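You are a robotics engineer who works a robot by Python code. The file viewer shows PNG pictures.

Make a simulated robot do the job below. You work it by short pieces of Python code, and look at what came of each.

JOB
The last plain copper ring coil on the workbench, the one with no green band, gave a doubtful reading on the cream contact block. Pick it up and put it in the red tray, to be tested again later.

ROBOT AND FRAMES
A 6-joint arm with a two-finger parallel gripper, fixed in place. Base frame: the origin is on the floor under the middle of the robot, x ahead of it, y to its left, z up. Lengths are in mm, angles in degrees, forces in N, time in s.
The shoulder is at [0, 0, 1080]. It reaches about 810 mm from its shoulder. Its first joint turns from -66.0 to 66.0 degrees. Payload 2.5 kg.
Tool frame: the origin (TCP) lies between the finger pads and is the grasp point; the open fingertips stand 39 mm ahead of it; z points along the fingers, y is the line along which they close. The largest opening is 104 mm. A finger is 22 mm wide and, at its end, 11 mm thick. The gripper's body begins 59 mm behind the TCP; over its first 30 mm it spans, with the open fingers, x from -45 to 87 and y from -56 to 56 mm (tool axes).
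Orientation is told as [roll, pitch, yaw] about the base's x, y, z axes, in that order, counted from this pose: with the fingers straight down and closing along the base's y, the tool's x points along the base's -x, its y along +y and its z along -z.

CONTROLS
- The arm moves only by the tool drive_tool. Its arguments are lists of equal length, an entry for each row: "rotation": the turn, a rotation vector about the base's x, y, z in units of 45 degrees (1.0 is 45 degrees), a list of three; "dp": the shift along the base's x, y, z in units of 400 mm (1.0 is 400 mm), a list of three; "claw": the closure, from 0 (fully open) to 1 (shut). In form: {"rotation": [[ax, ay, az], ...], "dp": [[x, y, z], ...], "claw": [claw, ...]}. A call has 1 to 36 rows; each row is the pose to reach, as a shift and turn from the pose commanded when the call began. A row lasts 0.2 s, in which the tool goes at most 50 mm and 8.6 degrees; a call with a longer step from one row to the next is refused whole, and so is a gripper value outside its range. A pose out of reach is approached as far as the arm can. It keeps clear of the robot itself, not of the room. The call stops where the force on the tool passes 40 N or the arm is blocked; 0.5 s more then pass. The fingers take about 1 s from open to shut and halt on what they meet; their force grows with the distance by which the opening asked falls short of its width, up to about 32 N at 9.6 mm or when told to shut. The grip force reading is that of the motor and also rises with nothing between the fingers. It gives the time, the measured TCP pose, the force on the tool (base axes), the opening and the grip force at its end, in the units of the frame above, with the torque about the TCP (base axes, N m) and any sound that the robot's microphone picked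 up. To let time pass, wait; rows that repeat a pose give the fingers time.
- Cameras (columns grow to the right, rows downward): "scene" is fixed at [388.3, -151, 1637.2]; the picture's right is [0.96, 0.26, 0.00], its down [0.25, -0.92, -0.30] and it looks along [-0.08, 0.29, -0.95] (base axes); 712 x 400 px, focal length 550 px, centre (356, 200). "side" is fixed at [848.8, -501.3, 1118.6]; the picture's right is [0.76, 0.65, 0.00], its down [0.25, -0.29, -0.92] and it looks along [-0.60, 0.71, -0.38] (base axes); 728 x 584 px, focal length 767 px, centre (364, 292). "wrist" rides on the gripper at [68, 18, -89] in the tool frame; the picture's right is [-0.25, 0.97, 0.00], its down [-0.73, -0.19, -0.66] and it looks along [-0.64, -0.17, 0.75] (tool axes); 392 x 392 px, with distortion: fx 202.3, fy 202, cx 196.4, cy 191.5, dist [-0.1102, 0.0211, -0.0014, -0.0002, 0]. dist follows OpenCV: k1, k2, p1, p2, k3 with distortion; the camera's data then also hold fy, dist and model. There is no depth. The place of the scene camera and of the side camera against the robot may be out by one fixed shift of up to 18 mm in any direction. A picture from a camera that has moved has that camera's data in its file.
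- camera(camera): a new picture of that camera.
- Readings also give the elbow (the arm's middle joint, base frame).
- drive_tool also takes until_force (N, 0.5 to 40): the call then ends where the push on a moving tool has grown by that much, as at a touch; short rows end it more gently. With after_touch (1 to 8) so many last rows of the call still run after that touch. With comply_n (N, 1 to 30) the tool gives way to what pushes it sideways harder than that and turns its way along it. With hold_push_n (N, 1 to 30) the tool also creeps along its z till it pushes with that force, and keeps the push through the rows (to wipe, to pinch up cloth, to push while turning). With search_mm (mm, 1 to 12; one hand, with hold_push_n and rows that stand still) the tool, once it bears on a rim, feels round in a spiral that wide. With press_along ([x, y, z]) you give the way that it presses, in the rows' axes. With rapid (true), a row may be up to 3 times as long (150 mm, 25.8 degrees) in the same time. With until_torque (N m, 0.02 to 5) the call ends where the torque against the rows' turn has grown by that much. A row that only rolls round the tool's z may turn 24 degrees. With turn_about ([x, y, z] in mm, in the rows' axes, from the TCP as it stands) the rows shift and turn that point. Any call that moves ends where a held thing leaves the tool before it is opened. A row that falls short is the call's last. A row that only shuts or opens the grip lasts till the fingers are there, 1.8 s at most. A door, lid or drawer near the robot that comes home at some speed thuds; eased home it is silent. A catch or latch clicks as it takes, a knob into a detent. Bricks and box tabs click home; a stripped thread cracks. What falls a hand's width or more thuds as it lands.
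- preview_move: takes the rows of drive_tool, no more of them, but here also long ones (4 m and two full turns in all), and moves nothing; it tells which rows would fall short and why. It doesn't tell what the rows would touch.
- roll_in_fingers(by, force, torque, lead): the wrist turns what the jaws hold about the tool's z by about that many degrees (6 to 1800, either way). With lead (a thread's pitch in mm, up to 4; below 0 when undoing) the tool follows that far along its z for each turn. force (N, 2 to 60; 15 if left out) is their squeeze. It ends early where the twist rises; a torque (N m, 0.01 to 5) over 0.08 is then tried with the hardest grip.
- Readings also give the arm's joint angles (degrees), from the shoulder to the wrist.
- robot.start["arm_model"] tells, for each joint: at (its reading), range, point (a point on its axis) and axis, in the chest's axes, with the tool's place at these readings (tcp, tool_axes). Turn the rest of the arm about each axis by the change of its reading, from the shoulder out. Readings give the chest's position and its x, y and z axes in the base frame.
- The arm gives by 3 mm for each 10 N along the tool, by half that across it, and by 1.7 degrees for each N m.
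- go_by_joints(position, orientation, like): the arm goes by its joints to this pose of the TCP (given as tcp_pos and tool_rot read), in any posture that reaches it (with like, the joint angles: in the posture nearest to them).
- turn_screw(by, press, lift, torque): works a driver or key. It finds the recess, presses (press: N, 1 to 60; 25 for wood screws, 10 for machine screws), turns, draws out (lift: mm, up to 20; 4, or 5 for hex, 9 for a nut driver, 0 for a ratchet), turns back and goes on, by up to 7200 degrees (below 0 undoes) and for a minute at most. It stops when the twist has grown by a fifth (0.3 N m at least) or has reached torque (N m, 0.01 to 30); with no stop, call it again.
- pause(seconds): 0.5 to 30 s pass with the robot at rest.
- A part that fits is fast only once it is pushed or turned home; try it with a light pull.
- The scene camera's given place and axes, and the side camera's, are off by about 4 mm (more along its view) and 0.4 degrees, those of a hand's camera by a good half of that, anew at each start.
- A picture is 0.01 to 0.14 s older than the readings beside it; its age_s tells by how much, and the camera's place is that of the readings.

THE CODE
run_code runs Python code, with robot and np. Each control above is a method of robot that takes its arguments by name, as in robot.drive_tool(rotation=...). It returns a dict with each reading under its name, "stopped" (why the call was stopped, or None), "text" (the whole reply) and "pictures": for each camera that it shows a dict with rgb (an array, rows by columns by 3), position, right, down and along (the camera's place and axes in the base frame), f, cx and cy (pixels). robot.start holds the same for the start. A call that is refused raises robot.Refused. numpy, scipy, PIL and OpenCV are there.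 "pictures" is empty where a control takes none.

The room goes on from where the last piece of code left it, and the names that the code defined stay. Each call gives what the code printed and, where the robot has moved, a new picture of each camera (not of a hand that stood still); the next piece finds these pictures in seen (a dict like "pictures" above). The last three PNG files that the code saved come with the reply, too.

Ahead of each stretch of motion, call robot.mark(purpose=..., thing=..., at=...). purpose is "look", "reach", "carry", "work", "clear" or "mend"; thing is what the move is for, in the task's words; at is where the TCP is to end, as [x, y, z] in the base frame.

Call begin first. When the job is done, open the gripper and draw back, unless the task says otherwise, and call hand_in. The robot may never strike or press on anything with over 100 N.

Request:
begin()

```text
The code runs in /workdir/runs/start0.
time_s: 0.0
tcp_pos: [359.2, -152.6, 1009.0]
tool_rot: [0.0, -0.1, 0.1]
contact_force: [0.5, 0.0, 0.4]
torque: [-0.01, -0.03, -0.01]
finger_gap: 103.9
finger_force: 0.1
joint angles: [23.1, 25.0, 0.0, 104.4, -15.8, 59.1, -39.0]
elbow: [151.3, -62.9, 1368.0]
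chest position: [0.0, -0.1, 1078.9]
chest axes: [[1.0, 0.0004, 0.0], [-0.0004, 1.0, 0.0], [0.0, 0.0, 1.0]]
at 0 s; pictures: scene, wrist, side
```

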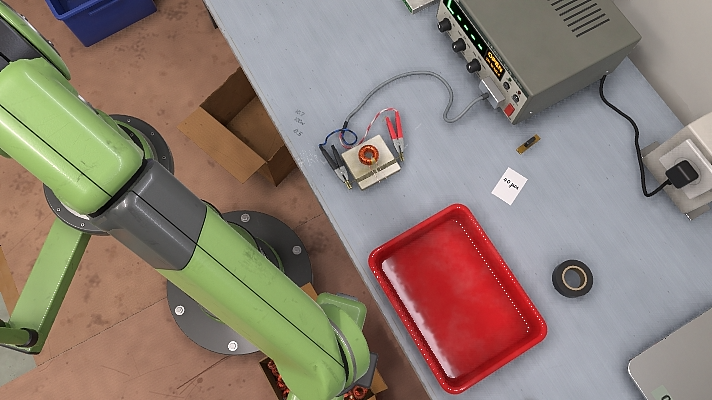

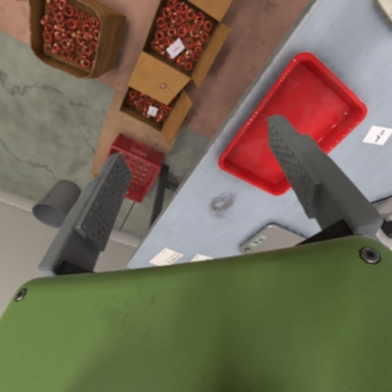

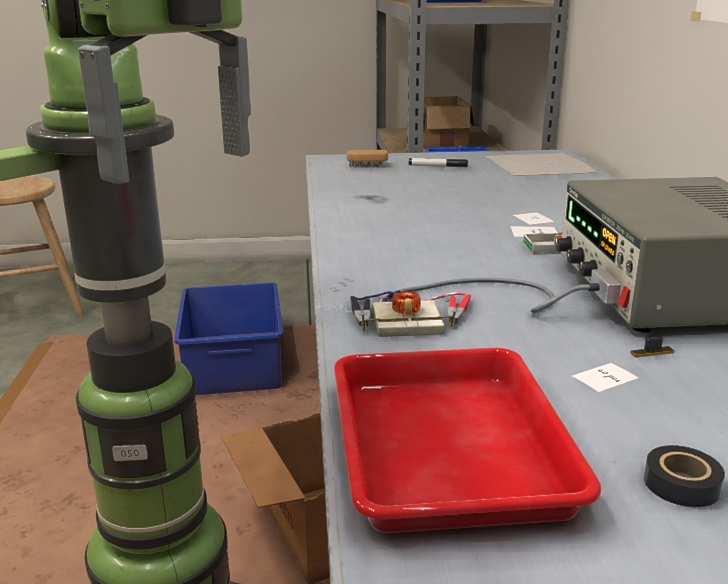

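```python
from PIL import Image
import json
s=robot.start
print(s.keys())
print(s['arm_model'])
P=s['pictures']
for k,v in P.items():
    print(k,{a:b for a,b in v.items() if a!='rgb'})
def crop(pic,box,sc,name):
    im=Image.fromarray(np.asarray(pic['rgb']).astype(np.uint8)).crop(box)
    im=im.resize((im.width*sc,im.height*sc),Image.BICUBIC); im.save(name)
crop(P['scene'],(310,100,430,210),8,'a.png')
crop(P['side'],(340,260,490,360),7,'b.png')
crop(P['scene'],(0,0,712,400),2,'c.png')
```

```text
dict_keys(['stopped', 'text', 'time_s', 'tcp_pos', 'tool_rot', 'contact_force', 'torque', 'finger_gap', 'finger_force', 'joint angles', 'elbow', 'chest position', 'chest axes', 'pictures', 'arm_model'])
{'at': [23.07, 25.03, 0.0, 104.35, -15.77, 59.05, -39.0], 'range': [[-64.0, 64.0], [-84.0, 118.0], [0.0, 0.0], [2.0, 147.0], [-164.0, 164.0], [-164.0, 164.0], [-172.0, 172.0]], 'point': [[0.0, 0.0, -115.0], [0.0, 0.0, 0.0], [38.5, -16.4, 89.7], [151.3, -64.4, 287.4], [228.7, -97.4, 253.8], [359.2, -153.0, 137.3], [359.4, -153.0, 73.3]], 'axis': [[0.0, 0.0, -1.0], [0.3919, 0.92, 0.0], [0.0, 0.0, 0.0], [0.3919, 0.92, 0.0], [0.7111, -0.3029, -0.6345], [0.5448, 0.6737, -0.4993], [0.0018, -0.0001, -1.0]], 'slides': [False, False, False, False, False, False, False], 'tcp': [359.6, -153.0, -71.2], 'tool_axes': [[-1.0, -0.0015, -0.0018], [-0.0015, 1.0, -0.0001], [0.0018, -0.0001, -1.0]]}
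scene {'position': array([ 388.3, -151. , 1637.2]), 'right': array([0.9647, 0.2635, 0.    ]), 'down': array([ 0.2514, -0.9206, -0.2988]), 'along': array([-0.0787,  0.2883, -0.9543]), 'f': 549.5, 'cx': 356.0, 'cy': 200.0, 'age_s': 0.059}
wrist {'position': array([ 291.3, -134.3, 1099.8]), 'right': array([ 2.522e-01,  9.677e-01, -4.000e-04]), 'down': array([ 0.7287, -0.1896,  0.658 ]), 'along': array([ 0.6366, -0.1663, -0.753 ]), 'f': 202.3, 'cx': 196.4, 'cy': 191.5, 'fy': 202.0, 'dist': array([-0.1102,  0.0211, -0.0014, -0.0002,  0.    ]), 'model': 'radial', 'age_s': 0.034}
side {'position': array([ 848.8, -501.3, 1118.6]), 'right': array([0.7637, 0.6456, 0.    ]), 'down': array([ 0.2466, -0.2917, -0.9242]), 'along': array([-0.5966,  0.7058, -0.382 ]), 'f': 767.3, 'cx': 364.0, 'cy': 292.0, 'age_s': 0.089}
at 0 s; pictures: a.png, b.png, c.png
```

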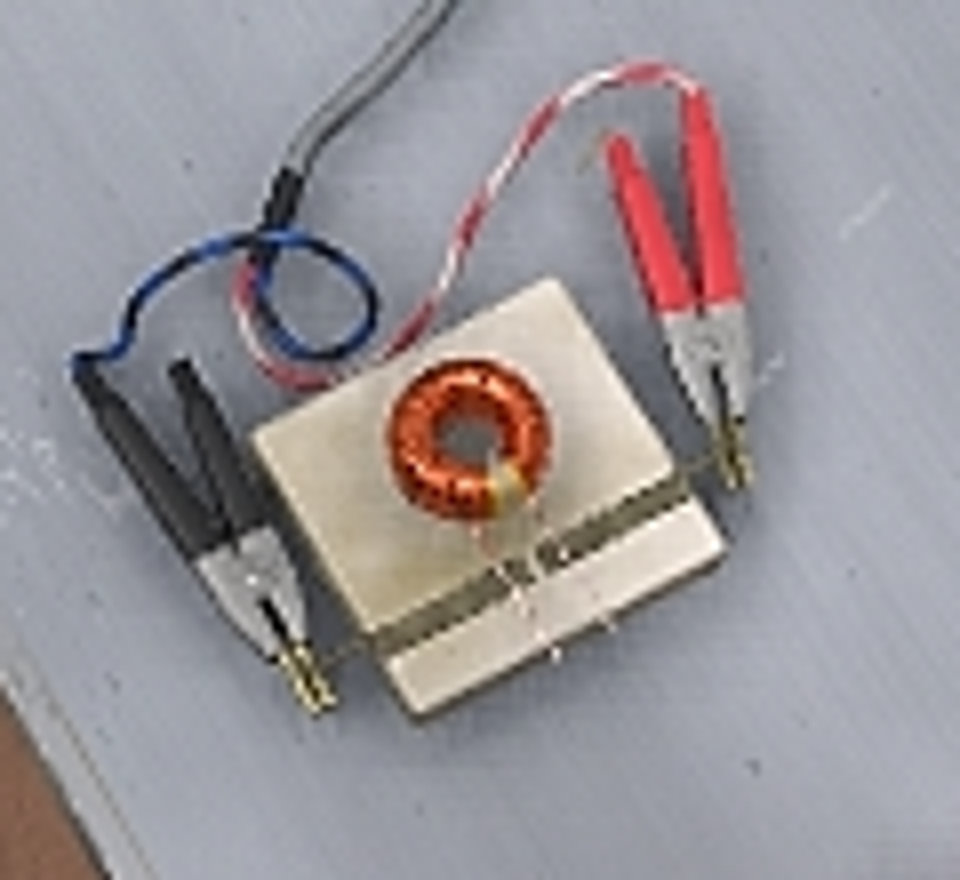

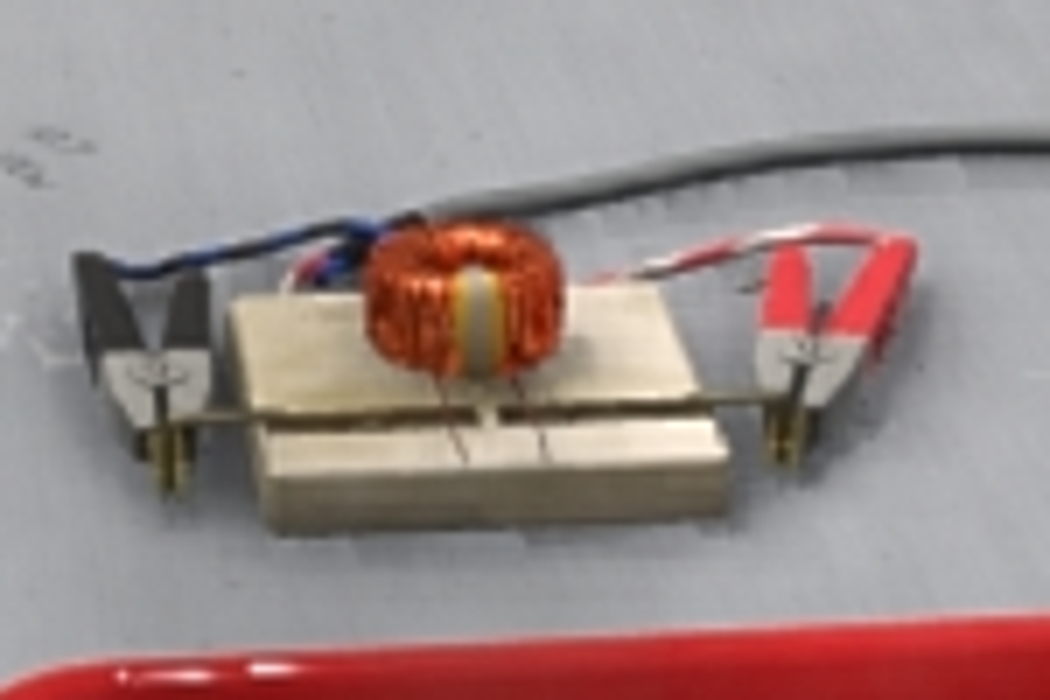

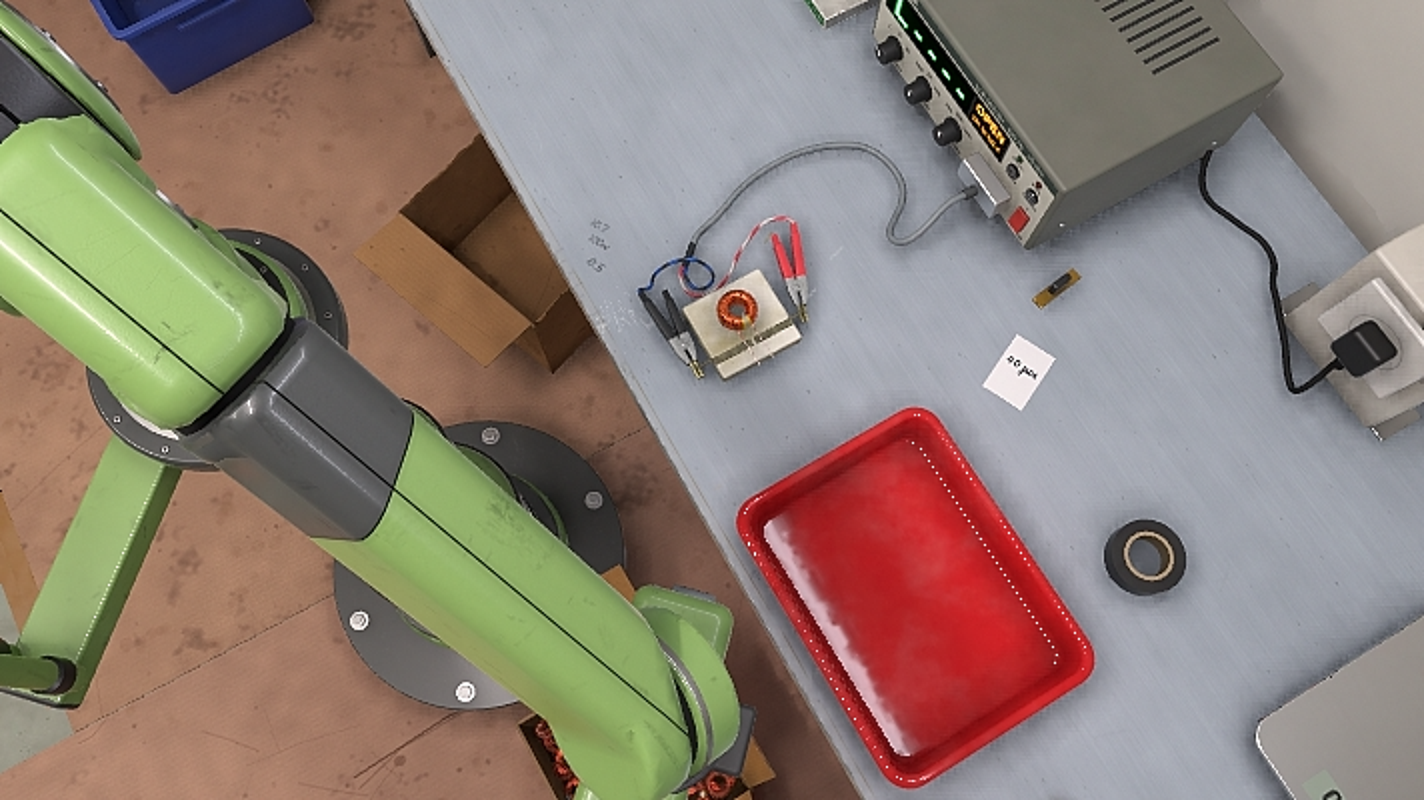

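```python
crop(P['side'],(480,180,620,290),7,'a.png')
crop(P['wrist'],(130,30,392,280),4,'b.png')
crop(P['side'],(60,0,280,200),5,'c.png')
import cv2
def ray(p,u,v):
    if 'dist' in p:
        K=np.array([[p['f'],0,p['cx']],[0,p['fy'],p['cy']],[0,0,1]])
        x,y=cv2.undistortPoints(np.array([[[u,v]]],float),K,np.array(p['dist']))[0,0]
    else:
        x,y=(u-p['cx'])/p['f'],(v-p['cy'])/p['f']
    d=p['along']+x*p['right']+y*p['down']
    return np.array(p['position'],float),d/np.linalg.norm(d)
def tri(*rs):
    A=np.zeros((3,3));b=np.zeros(3)
    for o,d in rs:
        M=np.eye(3)-np.outer(d,d);A+=M;b+=M@o
    X=np.linalg.solve(A,b)
    return X.round(1),[round(float(np.linalg.norm(np.cross(X-o,d))),1) for o,d in rs]
def proj(p,X):
    q=np.array(X,float)-p['position']; z=q@p['along']; x=q@p['right']/z;y=q@p['down']/z
    if 'dist' in p:
        k1,k2,p1,p2,k3=p['dist'];r2=x*x+y*y;k=1+k1*r2+k2*r2**2+k3*r2**3
        x,y=x*k+2*p1*x*y+p2*(r2+2*x*x),y*k+p1*(r2+2*y*y)+2*p2*x*y
        return np.array([p['cx']+p['f']*x,p['cy']+p['fy']*y])
    return np.array([p['cx']+p['f']*x,p['cy']+p['f']*y])
def onz(r,z):
    o,d=r;return (o+d*(z-o[2])/d[2]).round(1)
sc=lambda x,y:ray(P['scene'],310+x/8,100+y/8)
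sd=lambda x,y:ray(P['side'],340+x/7,260+y/7)
for n,a,b in [('coil top',(470,436),(466,256)),('blk BL',(250,434),(230,297)),('blk BR',(553,277),(660,285)),('blk FR',(727,545),(730,457)),('blk FL',(416,715),(270,473)),('red tip',(697,92),(900,240)),('blk tip',(82,362),(90,258))]:
    print(n,tri(sc(*a),sd(*b)))
for n,a,b in [('paper1',(508.5,167),(610,363)),('paper2',(528,179.5),(638,377)),('paper3',(510.5,205),(601,391.5)),('paper4',(491,192.5),(572.5,376)),('tape',(574,278),(685.5,463)),
  ('tray1',(371,258),(339,360)),('tray2',(460,206),(513,351)),('tray3',(546,333),(597,495)),('tray4',(450,392),(358,511))]:
    print(n,tri(ray(P['scene'],*a),ray(P['side'],*b)))
tcp=np.array(s['tcp_pos'])
for dy in(-57,-52,52,57):
    for dx in (-11,11):
        print(dx,dy,(proj(P['side'],tcp+[dx,dy,-39])-[60,0])*5)
```

```text
coil top (array([316.5, 206.4, 746.4]), [3.0, 3.0])
blk BL (array([266.9, 201.4, 726.5]), [2.3, 2.3])
blk BR (array([323.3, 257. , 726. ]), [3.4, 3.4])
blk FR (array([376.2, 204.4, 725.5]), [2.7, 2.7])
blk FL (array([319.9, 147.7, 725.8]), [2.5, 2.5])
red tip (array([342.6, 310.8, 723.3]), [2.2, 2.2])
blk tip (array([224.6, 210.7, 719.8]), [2.2, 2.2])
paper1 (array([562.4, 261.9, 713.9]), [3.0, 3.0])
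paper2 (array([600.2, 246.9, 715.6]), [3.3, 3.3])
paper3 (array([580.6, 193.8, 713.3]), [4.9, 4.9])
paper4 (array([542.5, 207.4, 712.8]), [4.2, 4.2])
tape (array([700.7,  89.2, 734.2]), [4.9, 4.9])
tray1 (array([365.4,  29. , 744.8]), [0.6, 0.6])
tray2 (array([492.3, 158.4, 745.5]), [5.8, 5.8])
tray3 (array([666.9, -12.2, 743.8]), [4.4, 4.4])
tray4 (array([ 536.5, -140.4,  740.3]), [1.0, 1.0])
-11 -57 [194.10775241 973.34552354]
11 -57 [279.94814357 999.66233043]
-11 -52 [224.31715046 966.47955678]
11 -52 [310.32714857 992.46468654]
-11 52 [776.93156073 840.88181524]
11 52 [864.44491429 861.1785451 ]
-11 57 [800.31470253 835.5673143 ]
11 57 [887.824992   855.63914467]
at 0 s; pictures: a.png, b.png, c.png
```

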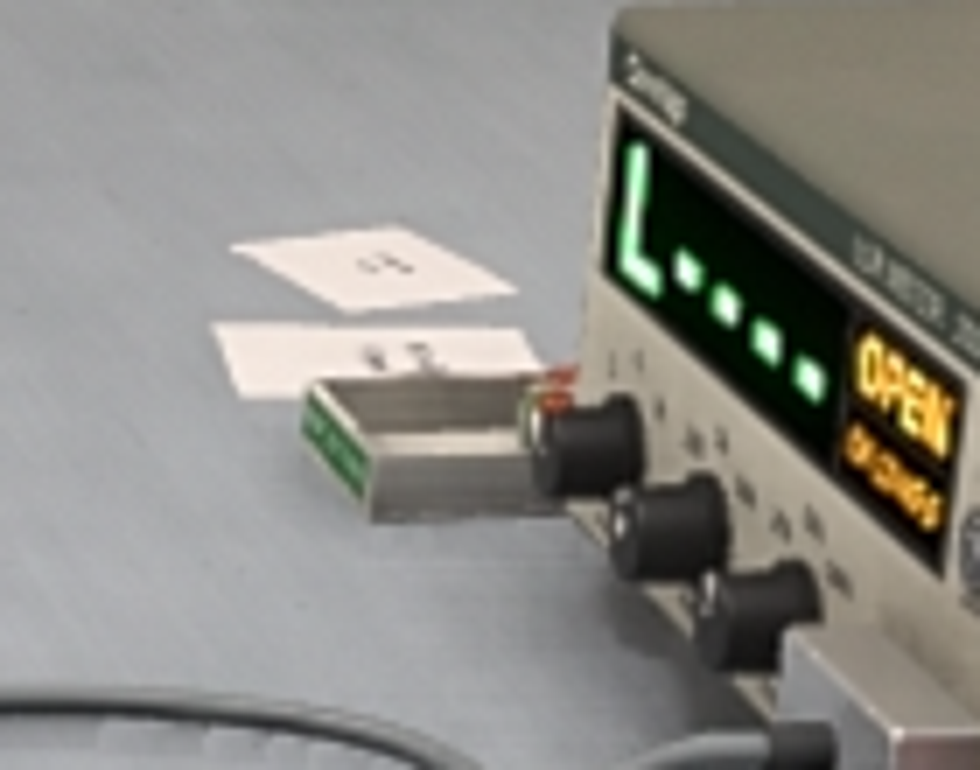

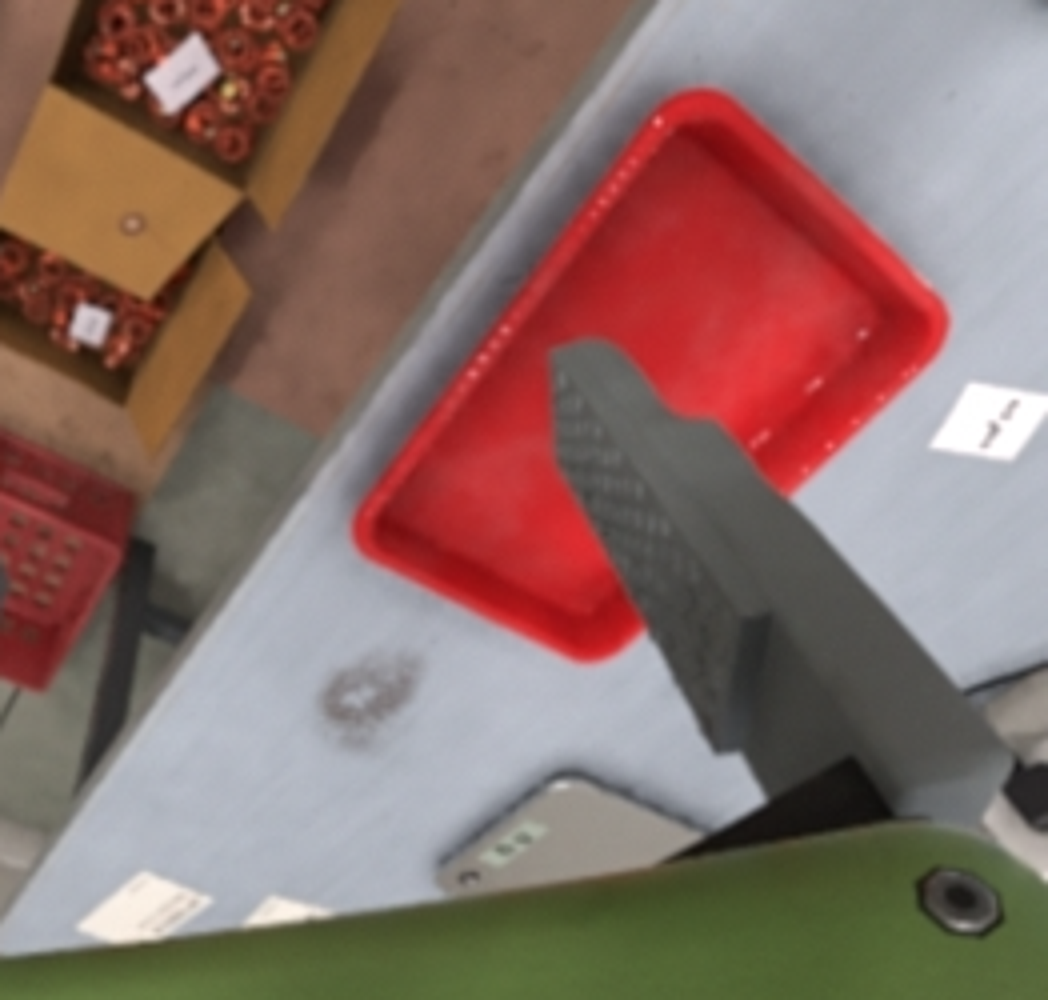

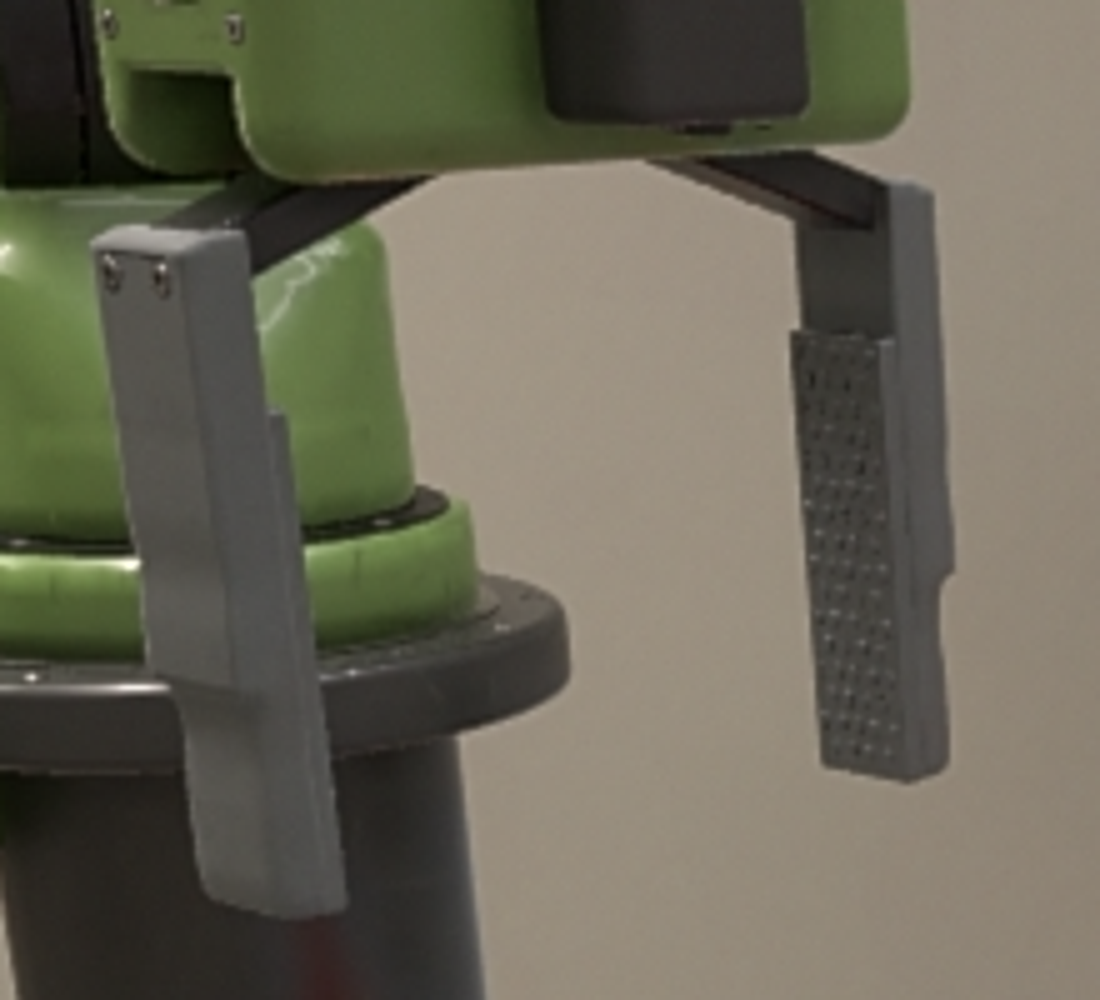

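```python
crop(P['scene'],(480,155,540,215),14,'a.png')
crop(P['side'],(565,350,645,400),12,'b.png')
crop(P['wrist'],(352,115,392,155),20,'c.png')
```

```text
at 0 s; pictures: a.png, b.png, c.png
```

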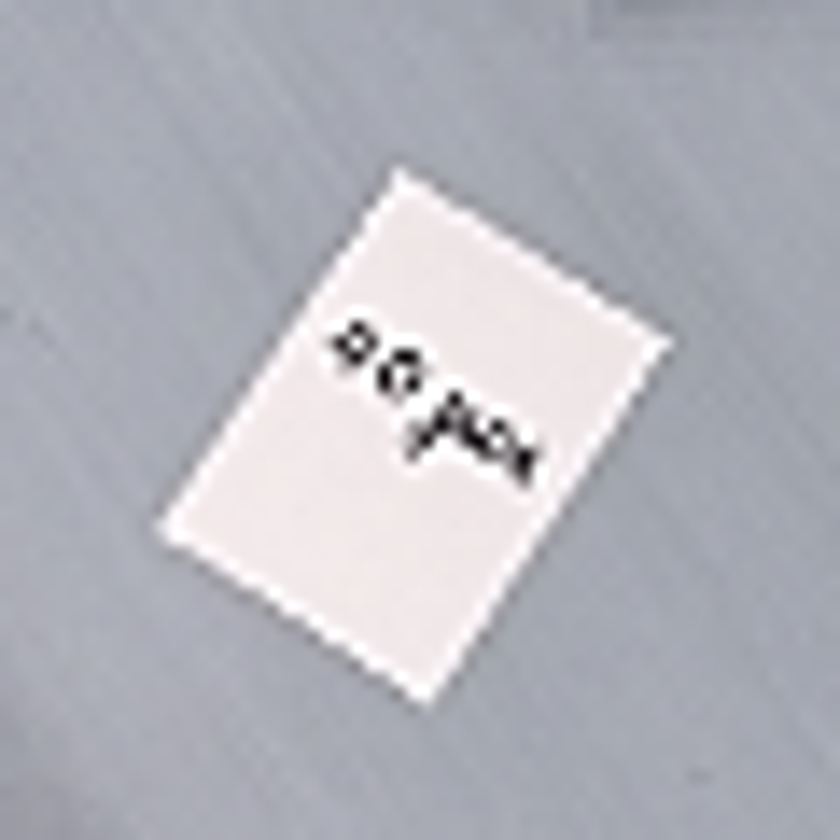

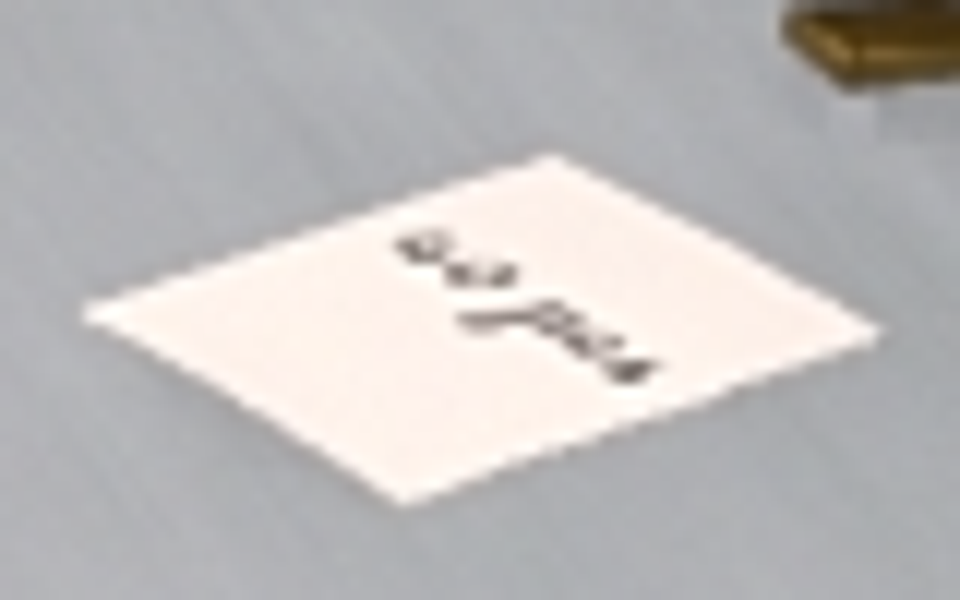

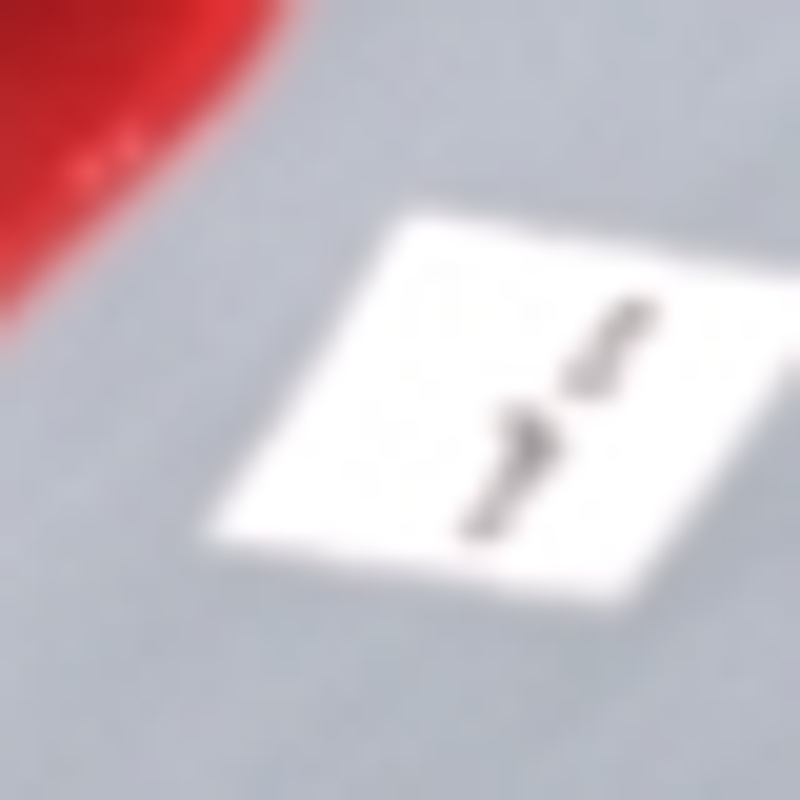

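```python
from scipy.optimize import least_squares
from scipy.spatial.transform import Rotation as Rot
C=lambda x0,y0,k:(lambda x,y:(x0+x/k,y0+y/k))
a1,b1=C(310,100,8),C(340,260,7); a2,b2,w2=C(480,155,14),C(565,350,12),C(352,115,20); f1=C(60,0,5)
cams={'scene':P['scene'],'side':P['side'],'w0':P['wrist']}
obs={
'coil':{'scene':a1(470,436),'side':b1(466,256)},
'BL':{'scene':a1(250,434),'side':b1(230,297)},'BR':{'scene':a1(553,277),'side':b1(660,285)},
'FR':{'scene':a1(727,545),'side':b1(730,457)},'FL':{'scene':a1(416,715),'side':b1(270,473)},
'p1':{'scene':a2(400,167),'side':b2(552,153)},
'p2':{'scene':a2(673,340),'side':b2(888,333),'w0':w2(625,607)},
'p3':{'scene':a2(428,708),'side':b2(403,508),'w0':w2(198,540)},
'p4':{'scene':a2(155,532),'side':b2(76,313),'w0':w2(410,207)},
}
known=[(tcp+[-11,52,-39],'side',f1(822,767)),(tcp+[11,52,-39],'side',f1(908,783)),(tcp+[11,-52,-39],'side',f1(347,908))]
def adj(x):
    out={}
    for k,p in cams.items():
        q=dict(p)
        if k in('scene','side'):
            i=3 if k=='scene' else 9
            t=x[:3]+x[i:i+3]; R=Rot.from_rotvec(np.radians(x[i+3:i+6]))
        else:
            B=np.array([p['right'],p['down'],p['along']]).T
            t=B@x[15:18]; R=Rot.from_rotvec(B@np.radians(x[18:21]))
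        q['position']=p['position']+t
        for a in('right','down','along'): q[a]=R.apply(np.array(p[a]))
        out[k]=q
    return out
def bundle():
    names=list(obs)
    X0=np.concatenate([tri(*[ray(cams[c],*uv) for c,uv in obs[n].items()])[0] for n in names])
    sig=np.array([9]*3+[3]*3+[.3]*3+[3]*3+[.3]*3+[1.7]*3+[.2]*3)
    def res(x):
        cs=adj(x); r=[x[:21]/sig]
        for i,n in enumerate(names):
            for c,uv in obs[n].items(): r.append((proj(cs[c],x[21+3*i:24+3*i])-uv)/0.6)
        for X,c,uv in known: r.append((proj(cs[c],X)-uv)/1.0)
        return np.concatenate(r)
    o=least_squares(res,np.concatenate([np.zeros(21),X0]))
    sd_=np.sqrt(np.diag(np.linalg.inv(o.jac.T@o.jac)))
    print('cost',o.cost,o.x[:21].round(1))
    pts={}
    for i,n in enumerate(names):
        pts[n]=o.x[21+3*i:24+3*i]; print(n,pts[n].round(1),sd_[21+3*i:24+3*i].round(1))
    return adj(o.x),pts
cs,pts=bundle()
d=(np.array([pts['coil'][0],pts['coil'][1],840])-tcp)/400
print(robot.preview_move(rotation=[[0,0,-1],[0,0,-1]],dp=[d.tolist(),(d-[0,0,.2]).tolist()],claw=[.4,.4])['text'])
```

```text
cost 3.548045864383358 [ -5.3  -2.6 -10.3   1.1  -1.    0.8  -0.1  -0.2  -0.   -1.7   0.7  -1.9
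  -0.1  -0.    0.1   0.3   0.   -0.2   0.    0.    0. ]
coil [313.7 199.2 735.6] [2.4 3.5 3.1]
BL [264.1 194.1 715.7] [2.7 3.6 3.4]
BR [320.4 249.7 715.3] [2.5 3.9 3.4]
FR [373.2 197.  715.1] [2.3 3.4 3.1]
FL [317.2 140.5 715.4] [2.4 3.1 3. ]
p1 [559.1 254.7 704.4] [2.4 3.9 3.3]
p2 [596.9 240.4 704.9] [2.5 3.6 3.2]
p3 [576.4 184.5 703.9] [2.4 3.2 3. ]
p4 [538.7 198.8 703.7] [2.3 3.3 3.1]
every row is in reach
at 0 s; pictures: scene, wrist, side
```

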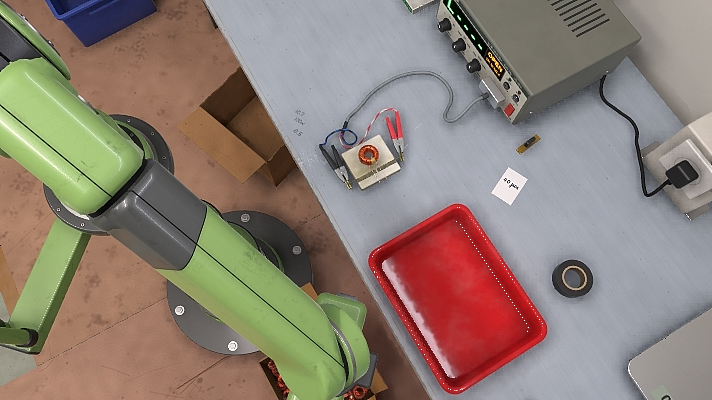

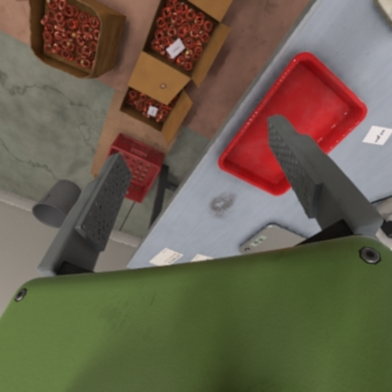

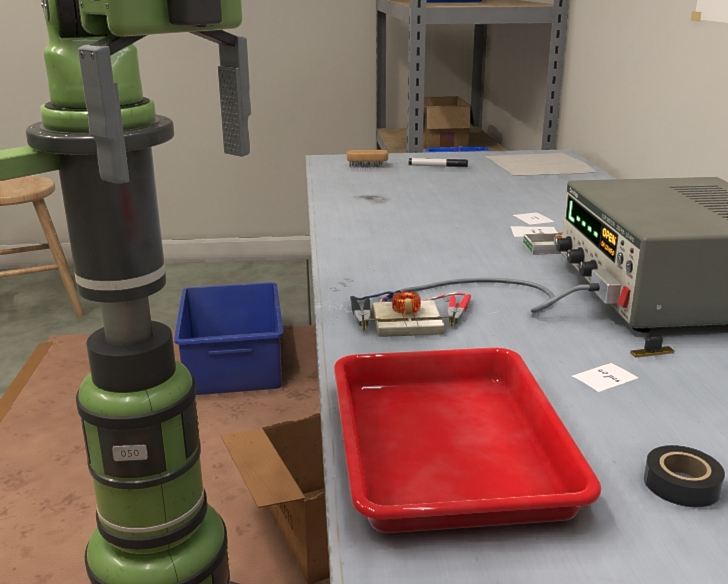

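```python
def sm(t): return t*t*(3-2*t)
def bez(ps,t):
    ps=[np.array(p,float) for p in ps]
    while len(ps)>1: ps=[a+(b-a)*t for a,b in zip(ps,ps[1:])]
    return ps[0]
goal=np.array([313.7,199.2,825.])
robot.mark(purpose="reach",thing="plain copper ring coil",at=goal.tolist())
n=17
ctrl=[tcp,[goal[0],goal[1]-10,960],goal]
T=[sm((i+1)/n) for i in range(n)]
dp=np.array([bez(ctrl,t)-tcp for t in T])
print(np.linalg.norm(np.diff(np.vstack([[0,0,0],dp]),axis=0),axis=1).round())
r=robot.drive_tool(rotation=[[0,0,-1.0*t] for t in T],dp=(dp/400).tolist(),claw=[0.44*t for t in T])
print(r['text'])
H=r['pictures']; print(H.keys())
```

```text
[ 7. 19. 29. 36. 40. 42. 41. 39. 35. 31. 27. 23. 19. 15. 12.  8.  3.]
time_s: 3.8
tcp_pos: [314.3, 198.6, 825.2]
tool_rot: [-0.2, 0.1, -45.0]
contact_force: [-0.2, -0.4, -0.4]
torque: [0.0, 0.04, -0.02]
finger_gap: 58.7
finger_force: 0.0
joint angles: [-32.3, 47.7, 0.0, 114.2, -5.5, 21.2, 72.2]
elbow: [223.5, 140.4, 1280.5]
joints allow a turn about the tool's z of: [100.0, -240.0]
chest position: [0.0, -0.1, 1078.9]
chest axes: [[1.0, 0.0, 0.0], [0.0, 1.0, 0.0], [0.0, 0.0, 1.0]]
dict_keys([])
at 4 s; pictures: scene, wrist, side
```

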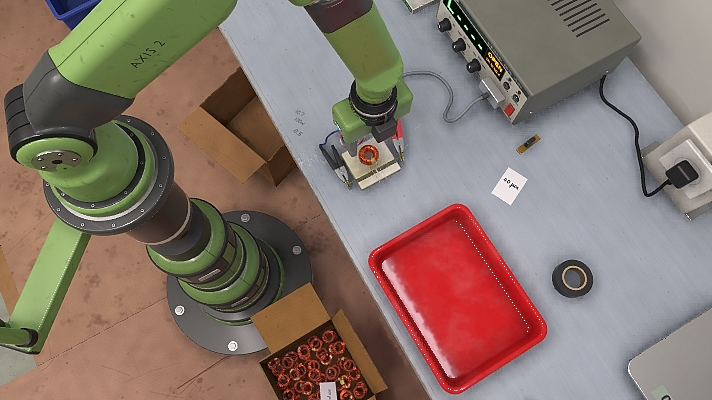

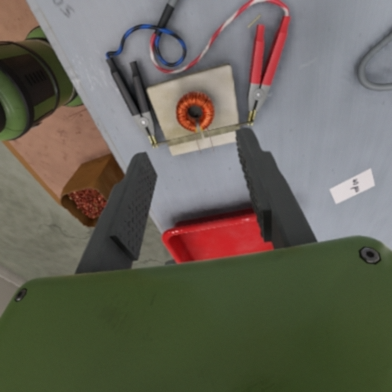

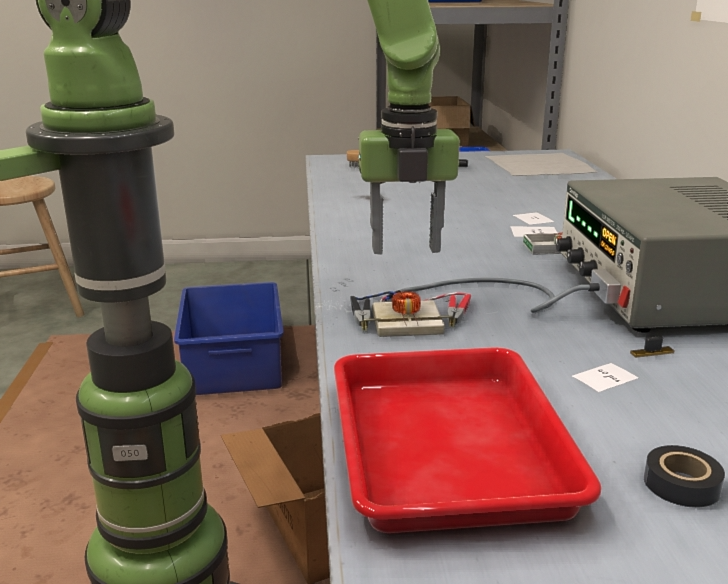

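```python
H=dict(seen); r1=r
crop(H['wrist'],(135,50,265,180),8,'a.png')
crop(H['side'],(350,170,470,345),6,'b.png')
crop(H['wrist'],(320,155,385,215),12,'c.png')
t1=np.array(r['tcp_pos']); ey=np.array([1,1,0])/2**.5; ef=np.array([1,-1,0])/2**.5
for sy in(-1,1):
    for sx in(-1,1):
        X=t1+sy*29.35*ey+sx*11*ef+[0,0,-39]
        print(sy,sx,((proj(cs['side'],X)-[350,170])*6).round(),((proj(H['wrist'],X)-[135,50])*8).round())
for n_ in('coil','BL','BR','FR','FL'): print(n_,((proj(H['wrist'],pts[n_])-[135,50])*8).round())
```

```text
-1 -1 [195. 517.] [132. 750.]
-1 1 [206. 554.] [219. 947.]
1 -1 [479. 509.] [790. 590.]
1 1 [497. 546.] [824. 814.]
coil [484. 558.]
BL [ 97. 330.]
BR [768. 144.]
FR [853. 732.]
FL [301. 860.]
at 4 s; pictures: a.png, b.png, c.png
```

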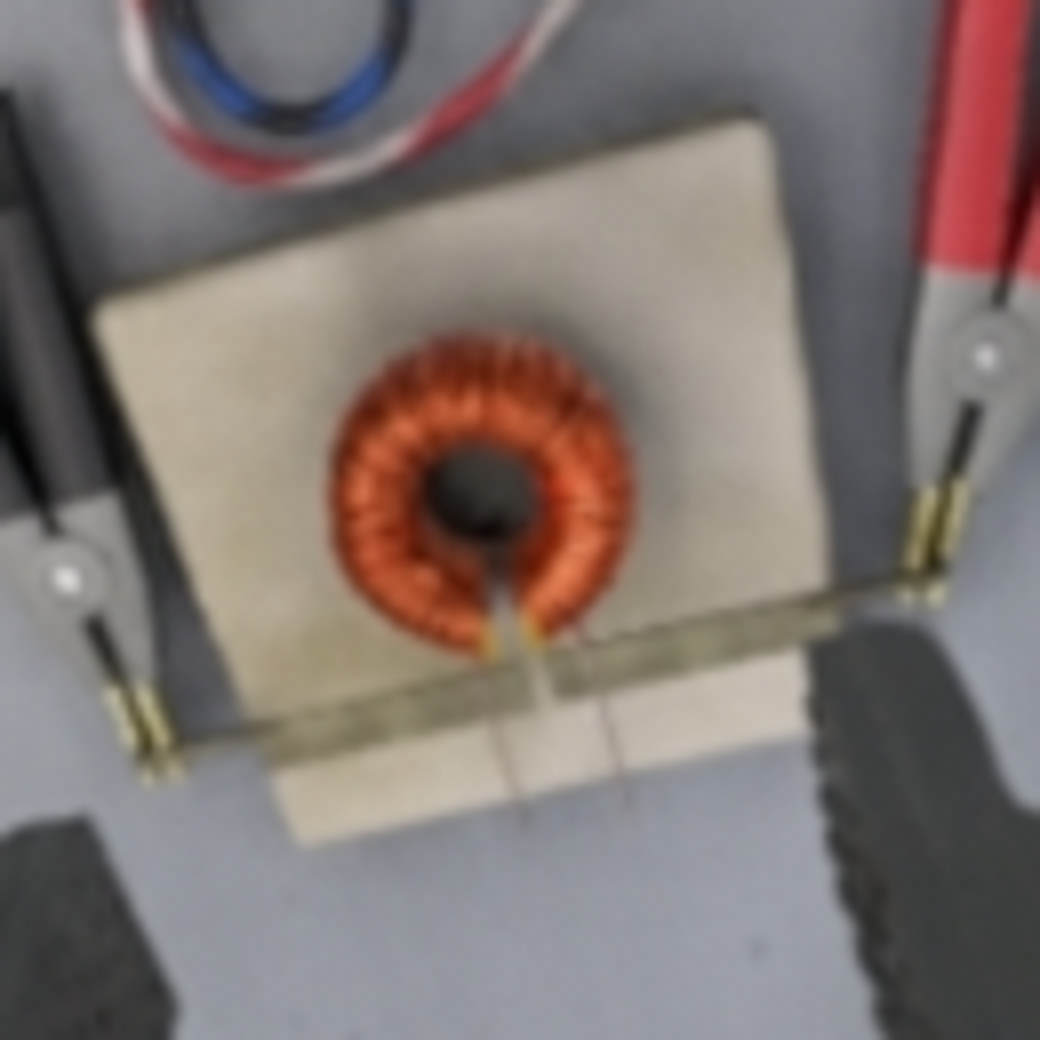

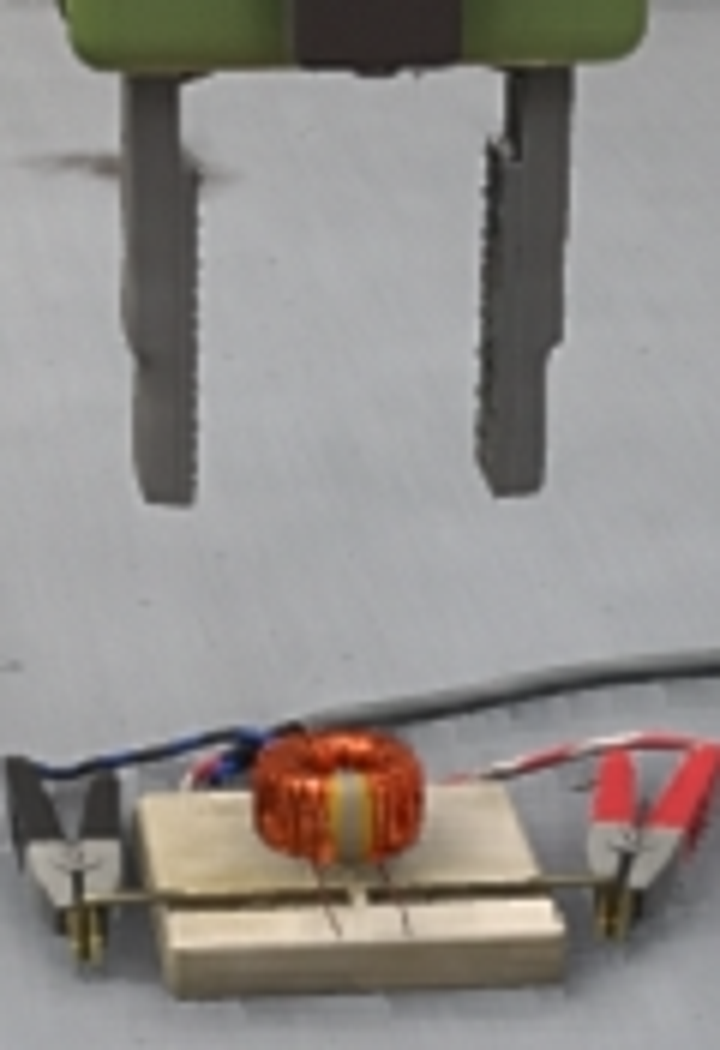

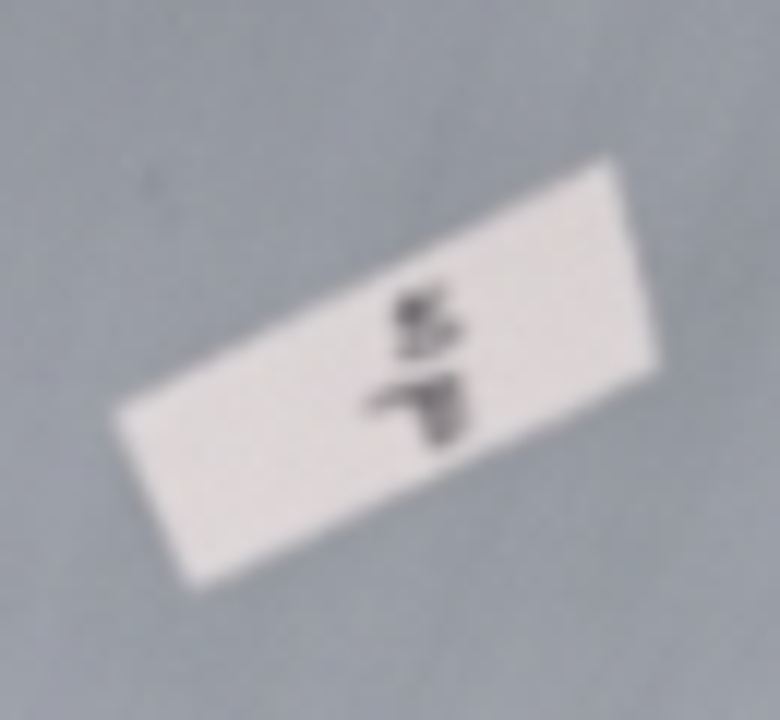

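```python
crop(P['wrist'],(90,100,310,220),6,'a.png')
crop(H['wrist'],(90,100,310,220),6,'b.png')
for nm,p,t,g,ey_,ef_ in[('open',P['wrist'],tcp,52,np.array([0,1,0]),np.array([1,0,0])),('half',H['wrist'],t1,29.35,ey,ef)]:
    for z in(39,35,31,27):
        print(nm,z,[((proj(p,t+sy*g*ey_+sx*11*ef_+[0,0,-z])-[90,100])*6).round().tolist() for sy in(-1,1) for sx in(-1,1)])
    print(p['position']-t, (p['position']-t)@ef_, (p['position']-t)@ey_)
```

```text
open 39 [[200.0, 299.0], [277.0, 439.0], [1070.0, 87.0], [1077.0, 262.0]]
open 35 [[190.0, 315.0], [270.0, 457.0], [1080.0, 101.0], [1087.0, 279.0]]
open 31 [[181.0, 333.0], [263.0, 476.0], [1091.0, 115.0], [1097.0, 296.0]]
open 27 [[171.0, 351.0], [255.0, 496.0], [1103.0, 130.0], [1107.0, 313.0]]
[-67.9  18.3  90.8] -67.89999999999998 18.299999999999983
half 39 [[369.0, 262.0], [434.0, 410.0], [862.0, 143.0], [888.0, 311.0]]
half 35 [[363.0, 279.0], [430.0, 428.0], [867.0, 157.0], [893.0, 328.0]]
half 31 [[356.0, 296.0], [426.0, 447.0], [873.0, 172.0], [899.0, 345.0]]
half 27 [[350.0, 313.0], [421.0, 466.0], [879.0, 188.0], [904.0, 364.0]]
[-34.9  62.   90.6] -68.5186470969765 19.162593770155432
at 4 s; pictures: a.png, b.png
```

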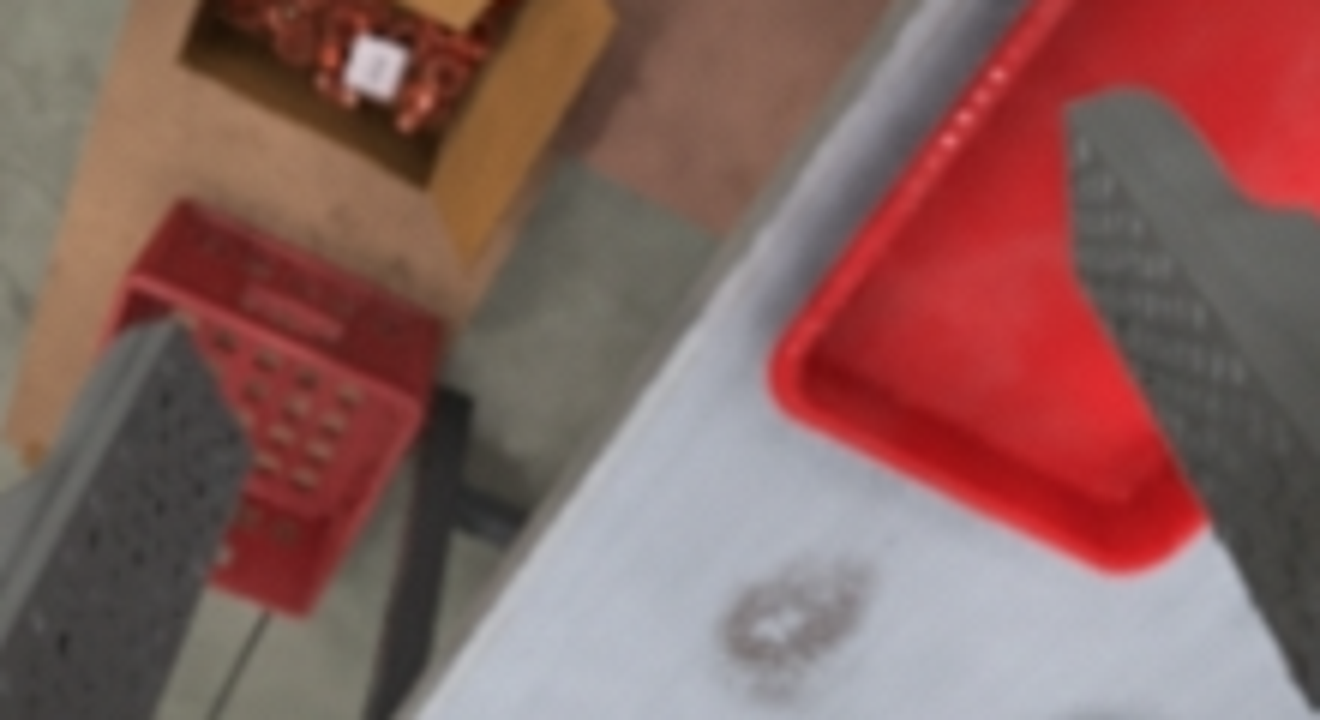

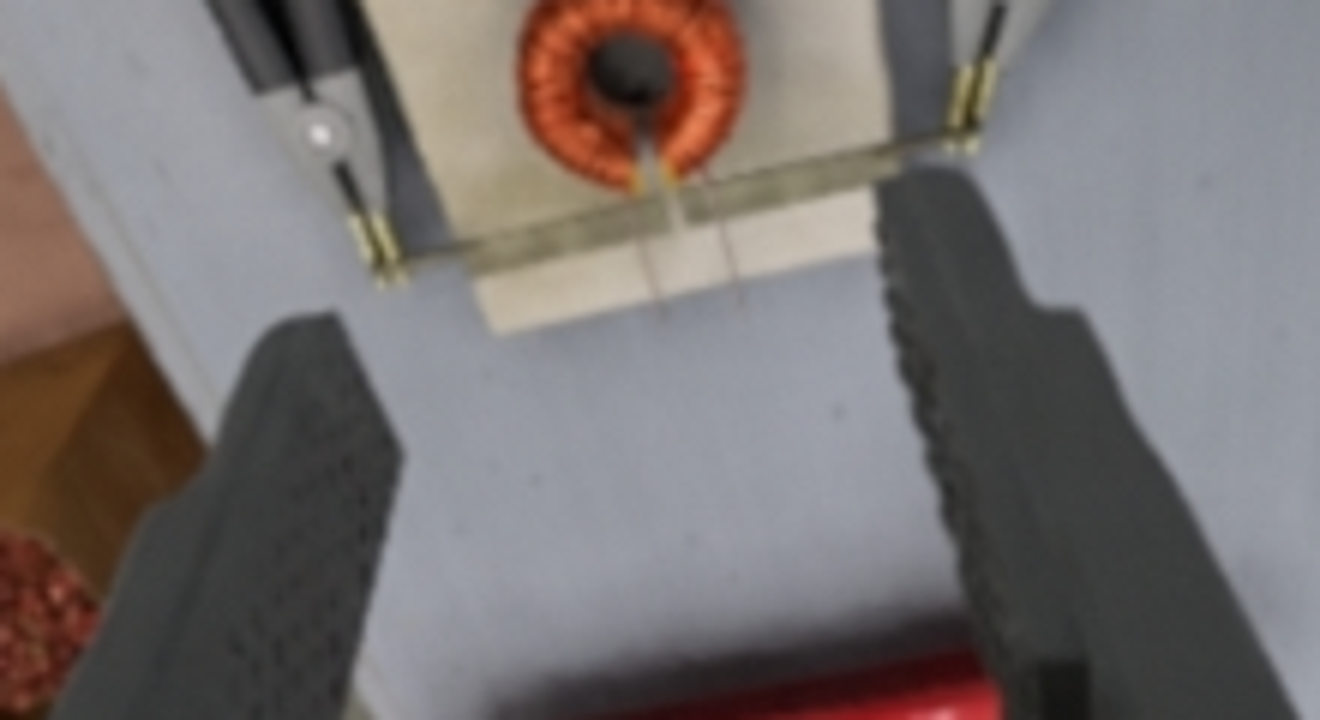

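```python
cams['w1']=H['wrist']
w3=C(135,50,8); w4=C(320,155,12); w5=C(90,100,6); s3=C(350,170,6)
obs['BL']['w1']=w3(92,315);obs['BR']['w1']=w3(768,114);obs['FL']['w1']=w3(302,850)
obs['rb']={'scene':a1(255,580),'side':b1(157,372),'w1':w3(66,580)}
obs['rr']={'scene':a1(708,343),'side':b1(806,353),'w1':w3(985,356)}
obs['p1']['w1']=w4(612,153);obs['p2']['w1']=w4(664,372);obs['p3']['w1']=w4(192,593);obs['p4']['w1']=w4(108,412)
obs['coil']['w1']=w3(483,525)
names=list(obs)
def Rt(rot): return Rot.from_euler('xyz',rot,degrees=True).as_matrix()
R0,R1=Rt(s['tool_rot']),Rt(r1['tool_rot'])
tips=[(0,-1,1,'side',f1(822,767)),(0,1,1,'side',f1(900,781)),(0,1,-1,'side',f1(347,908)),
(0,-1,-1,'w0',w5(183,316)),(0,1,-1,'w0',w5(252,447)),(0,-1,1,'w0',w5(1064,104)),(0,1,1,'w0',w5(1075,272)),
(1,-1,-1,'w1',w5(335,313)),(1,1,-1,'w1',w5(403,455)),(1,-1,1,'w1',w5(877,182)),(1,1,-1,'side',s3(195,505)),(1,1,1,'side',s3(494,497)),(1,-1,1,'side',s3(476,460))]
X0=np.concatenate([tri(*[ray(cams[c],*uv) for c,uv in obs[n].items()])[0] for n in names])
sig=np.array([9]*3+[3]*3+[.3]*3+[3]*3+[.3]*3+[1.7]*3+[.2]*3)
def res(x):
    cs=adj(x); r=[x[:21]/sig]
    L0,L1,g0,g1,w=x[-5:]
    r.append([(L0-39)/1,(L1-32)/5,(g0-52)/.7,(g1-29.35)/1,(w-10.5)/1])
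    for i,n in enumerate(names):
        for c,uv in obs[n].items(): r.append((proj(cs[c],x[21+3*i:24+3*i])-uv)/(0.6 if n!='coil' else 1.2))
    for k,sx,sy,c,uv in tips:
        X=tcp+R0@[sx*w,sy*g0,-L0] if k==0 else t1+R1@[sx*w,sy*g1,-L1]
        r.append((proj(cs[c],X)-uv)/0.8)
    return np.concatenate(r)
o=least_squares(res,np.concatenate([np.zeros(21),X0,[39,32,52,29.35,10.5]]))
sd_=np.sqrt(np.diag(np.linalg.inv(o.jac.T@o.jac)))
print(o.cost,o.x[:21].round(1),o.x[-5:].round(1))
cs=adj(o.x); XC=o.x
for i,n in enumerate(names):
    pts[n]=o.x[21+3*i:24+3*i]; print(n,pts[n].round(1),sd_[21+3*i:24+3*i].round(1))
from PIL import ImageDraw
def over(p,pa,box,k,name,Xs):
    im=Image.fromarray(np.asarray(p['rgb']).astype(np.uint8)).crop(box);im=im.resize((im.width*k,im.height*k),Image.BICUBIC)
    d=ImageDraw.Draw(im)
    for X in Xs:
        u,v=(proj(pa,X)-box[:2])*k; d.ellipse([u-1.5,v-1.5,u+1.5,v+1.5],fill=(0,255,255))
    im.save(name)
c=pts['coil']; zb=np.mean([pts[k][2] for k in('BL','BR','FL','FR')])
Xs=[[c[0]+rr*np.cos(a),c[1]+rr*np.sin(a),z] for rr,z in((17.7,c[2]-3.5),(17.7,zb+4.5)) for a in np.linspace(0,6.28,50)]
over(H['wrist'],cs['w1'],(160,80,230,150),10,'a.png',Xs);over(H['side'],cs['side'],(375,275,440,330),10,'b.png',Xs);over(P['scene'],cs['scene'],(345,130,395,180),12,'c.png',Xs)
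for n,a,b in [('tray1',(371,258),(339,360)),('tray2',(460,206),(513,351)),('tray3',(546,333),(597,495)),('tray4',(450,392),(358,511))]:
    print(n,tri(ray(cs['scene'],*a),ray(cs['side'],*b)))
```

```text
9.43259751520039 [-1.9 -5.  -7.4  0.3 -0.5  0.8 -0.  -0.2  0.2 -0.5 -0.1 -1.6 -0.4  0.
  0.1  1.2 -1.2  1.2  0.   0.1 -0. ] [38.4 30.8 52.4 30.4 10.3]
coil [313.1 202.5 731.6] [0.9 1.  1.8]
BL [263.9 195.8 712.7] [0.6 0.6 1.4]
BR [320.1 253.  711.2] [0.5 0.6 1.5]
FR [373.5 199.5 711.4] [1.  1.4 1.6]
FL [317.7 142.1 712.4] [0.6 0.7 1.3]
p1 [560.7 259.2 699.1] [0.9 0.8 1.4]
p2 [599.  244.8 699.9] [0.9 0.9 1.5]
p3 [578.3 188.  699.2] [0.9 0.9 1.4]
p4 [540.1 201.9 699.1] [0.9 0.9 1.4]
rb [273.7 163.1 711.6] [0.6 0.7 1.4]
rr [357.9 245.6 711. ] [0.6 0.6 1.4]
tray1 (array([363.6,  22.6, 732.6]), [1.9, 1.9])
tray2 (array([490.3, 153.7, 731.9]), [2.7, 2.7])
tray3 (array([666. , -17.8, 732. ]), [1.0, 1.0])
tray4 (array([ 536. , -147.3,  730.2]), [1.9, 1.9])
at 4 s; pictures: a.png, b.png, c.png
```

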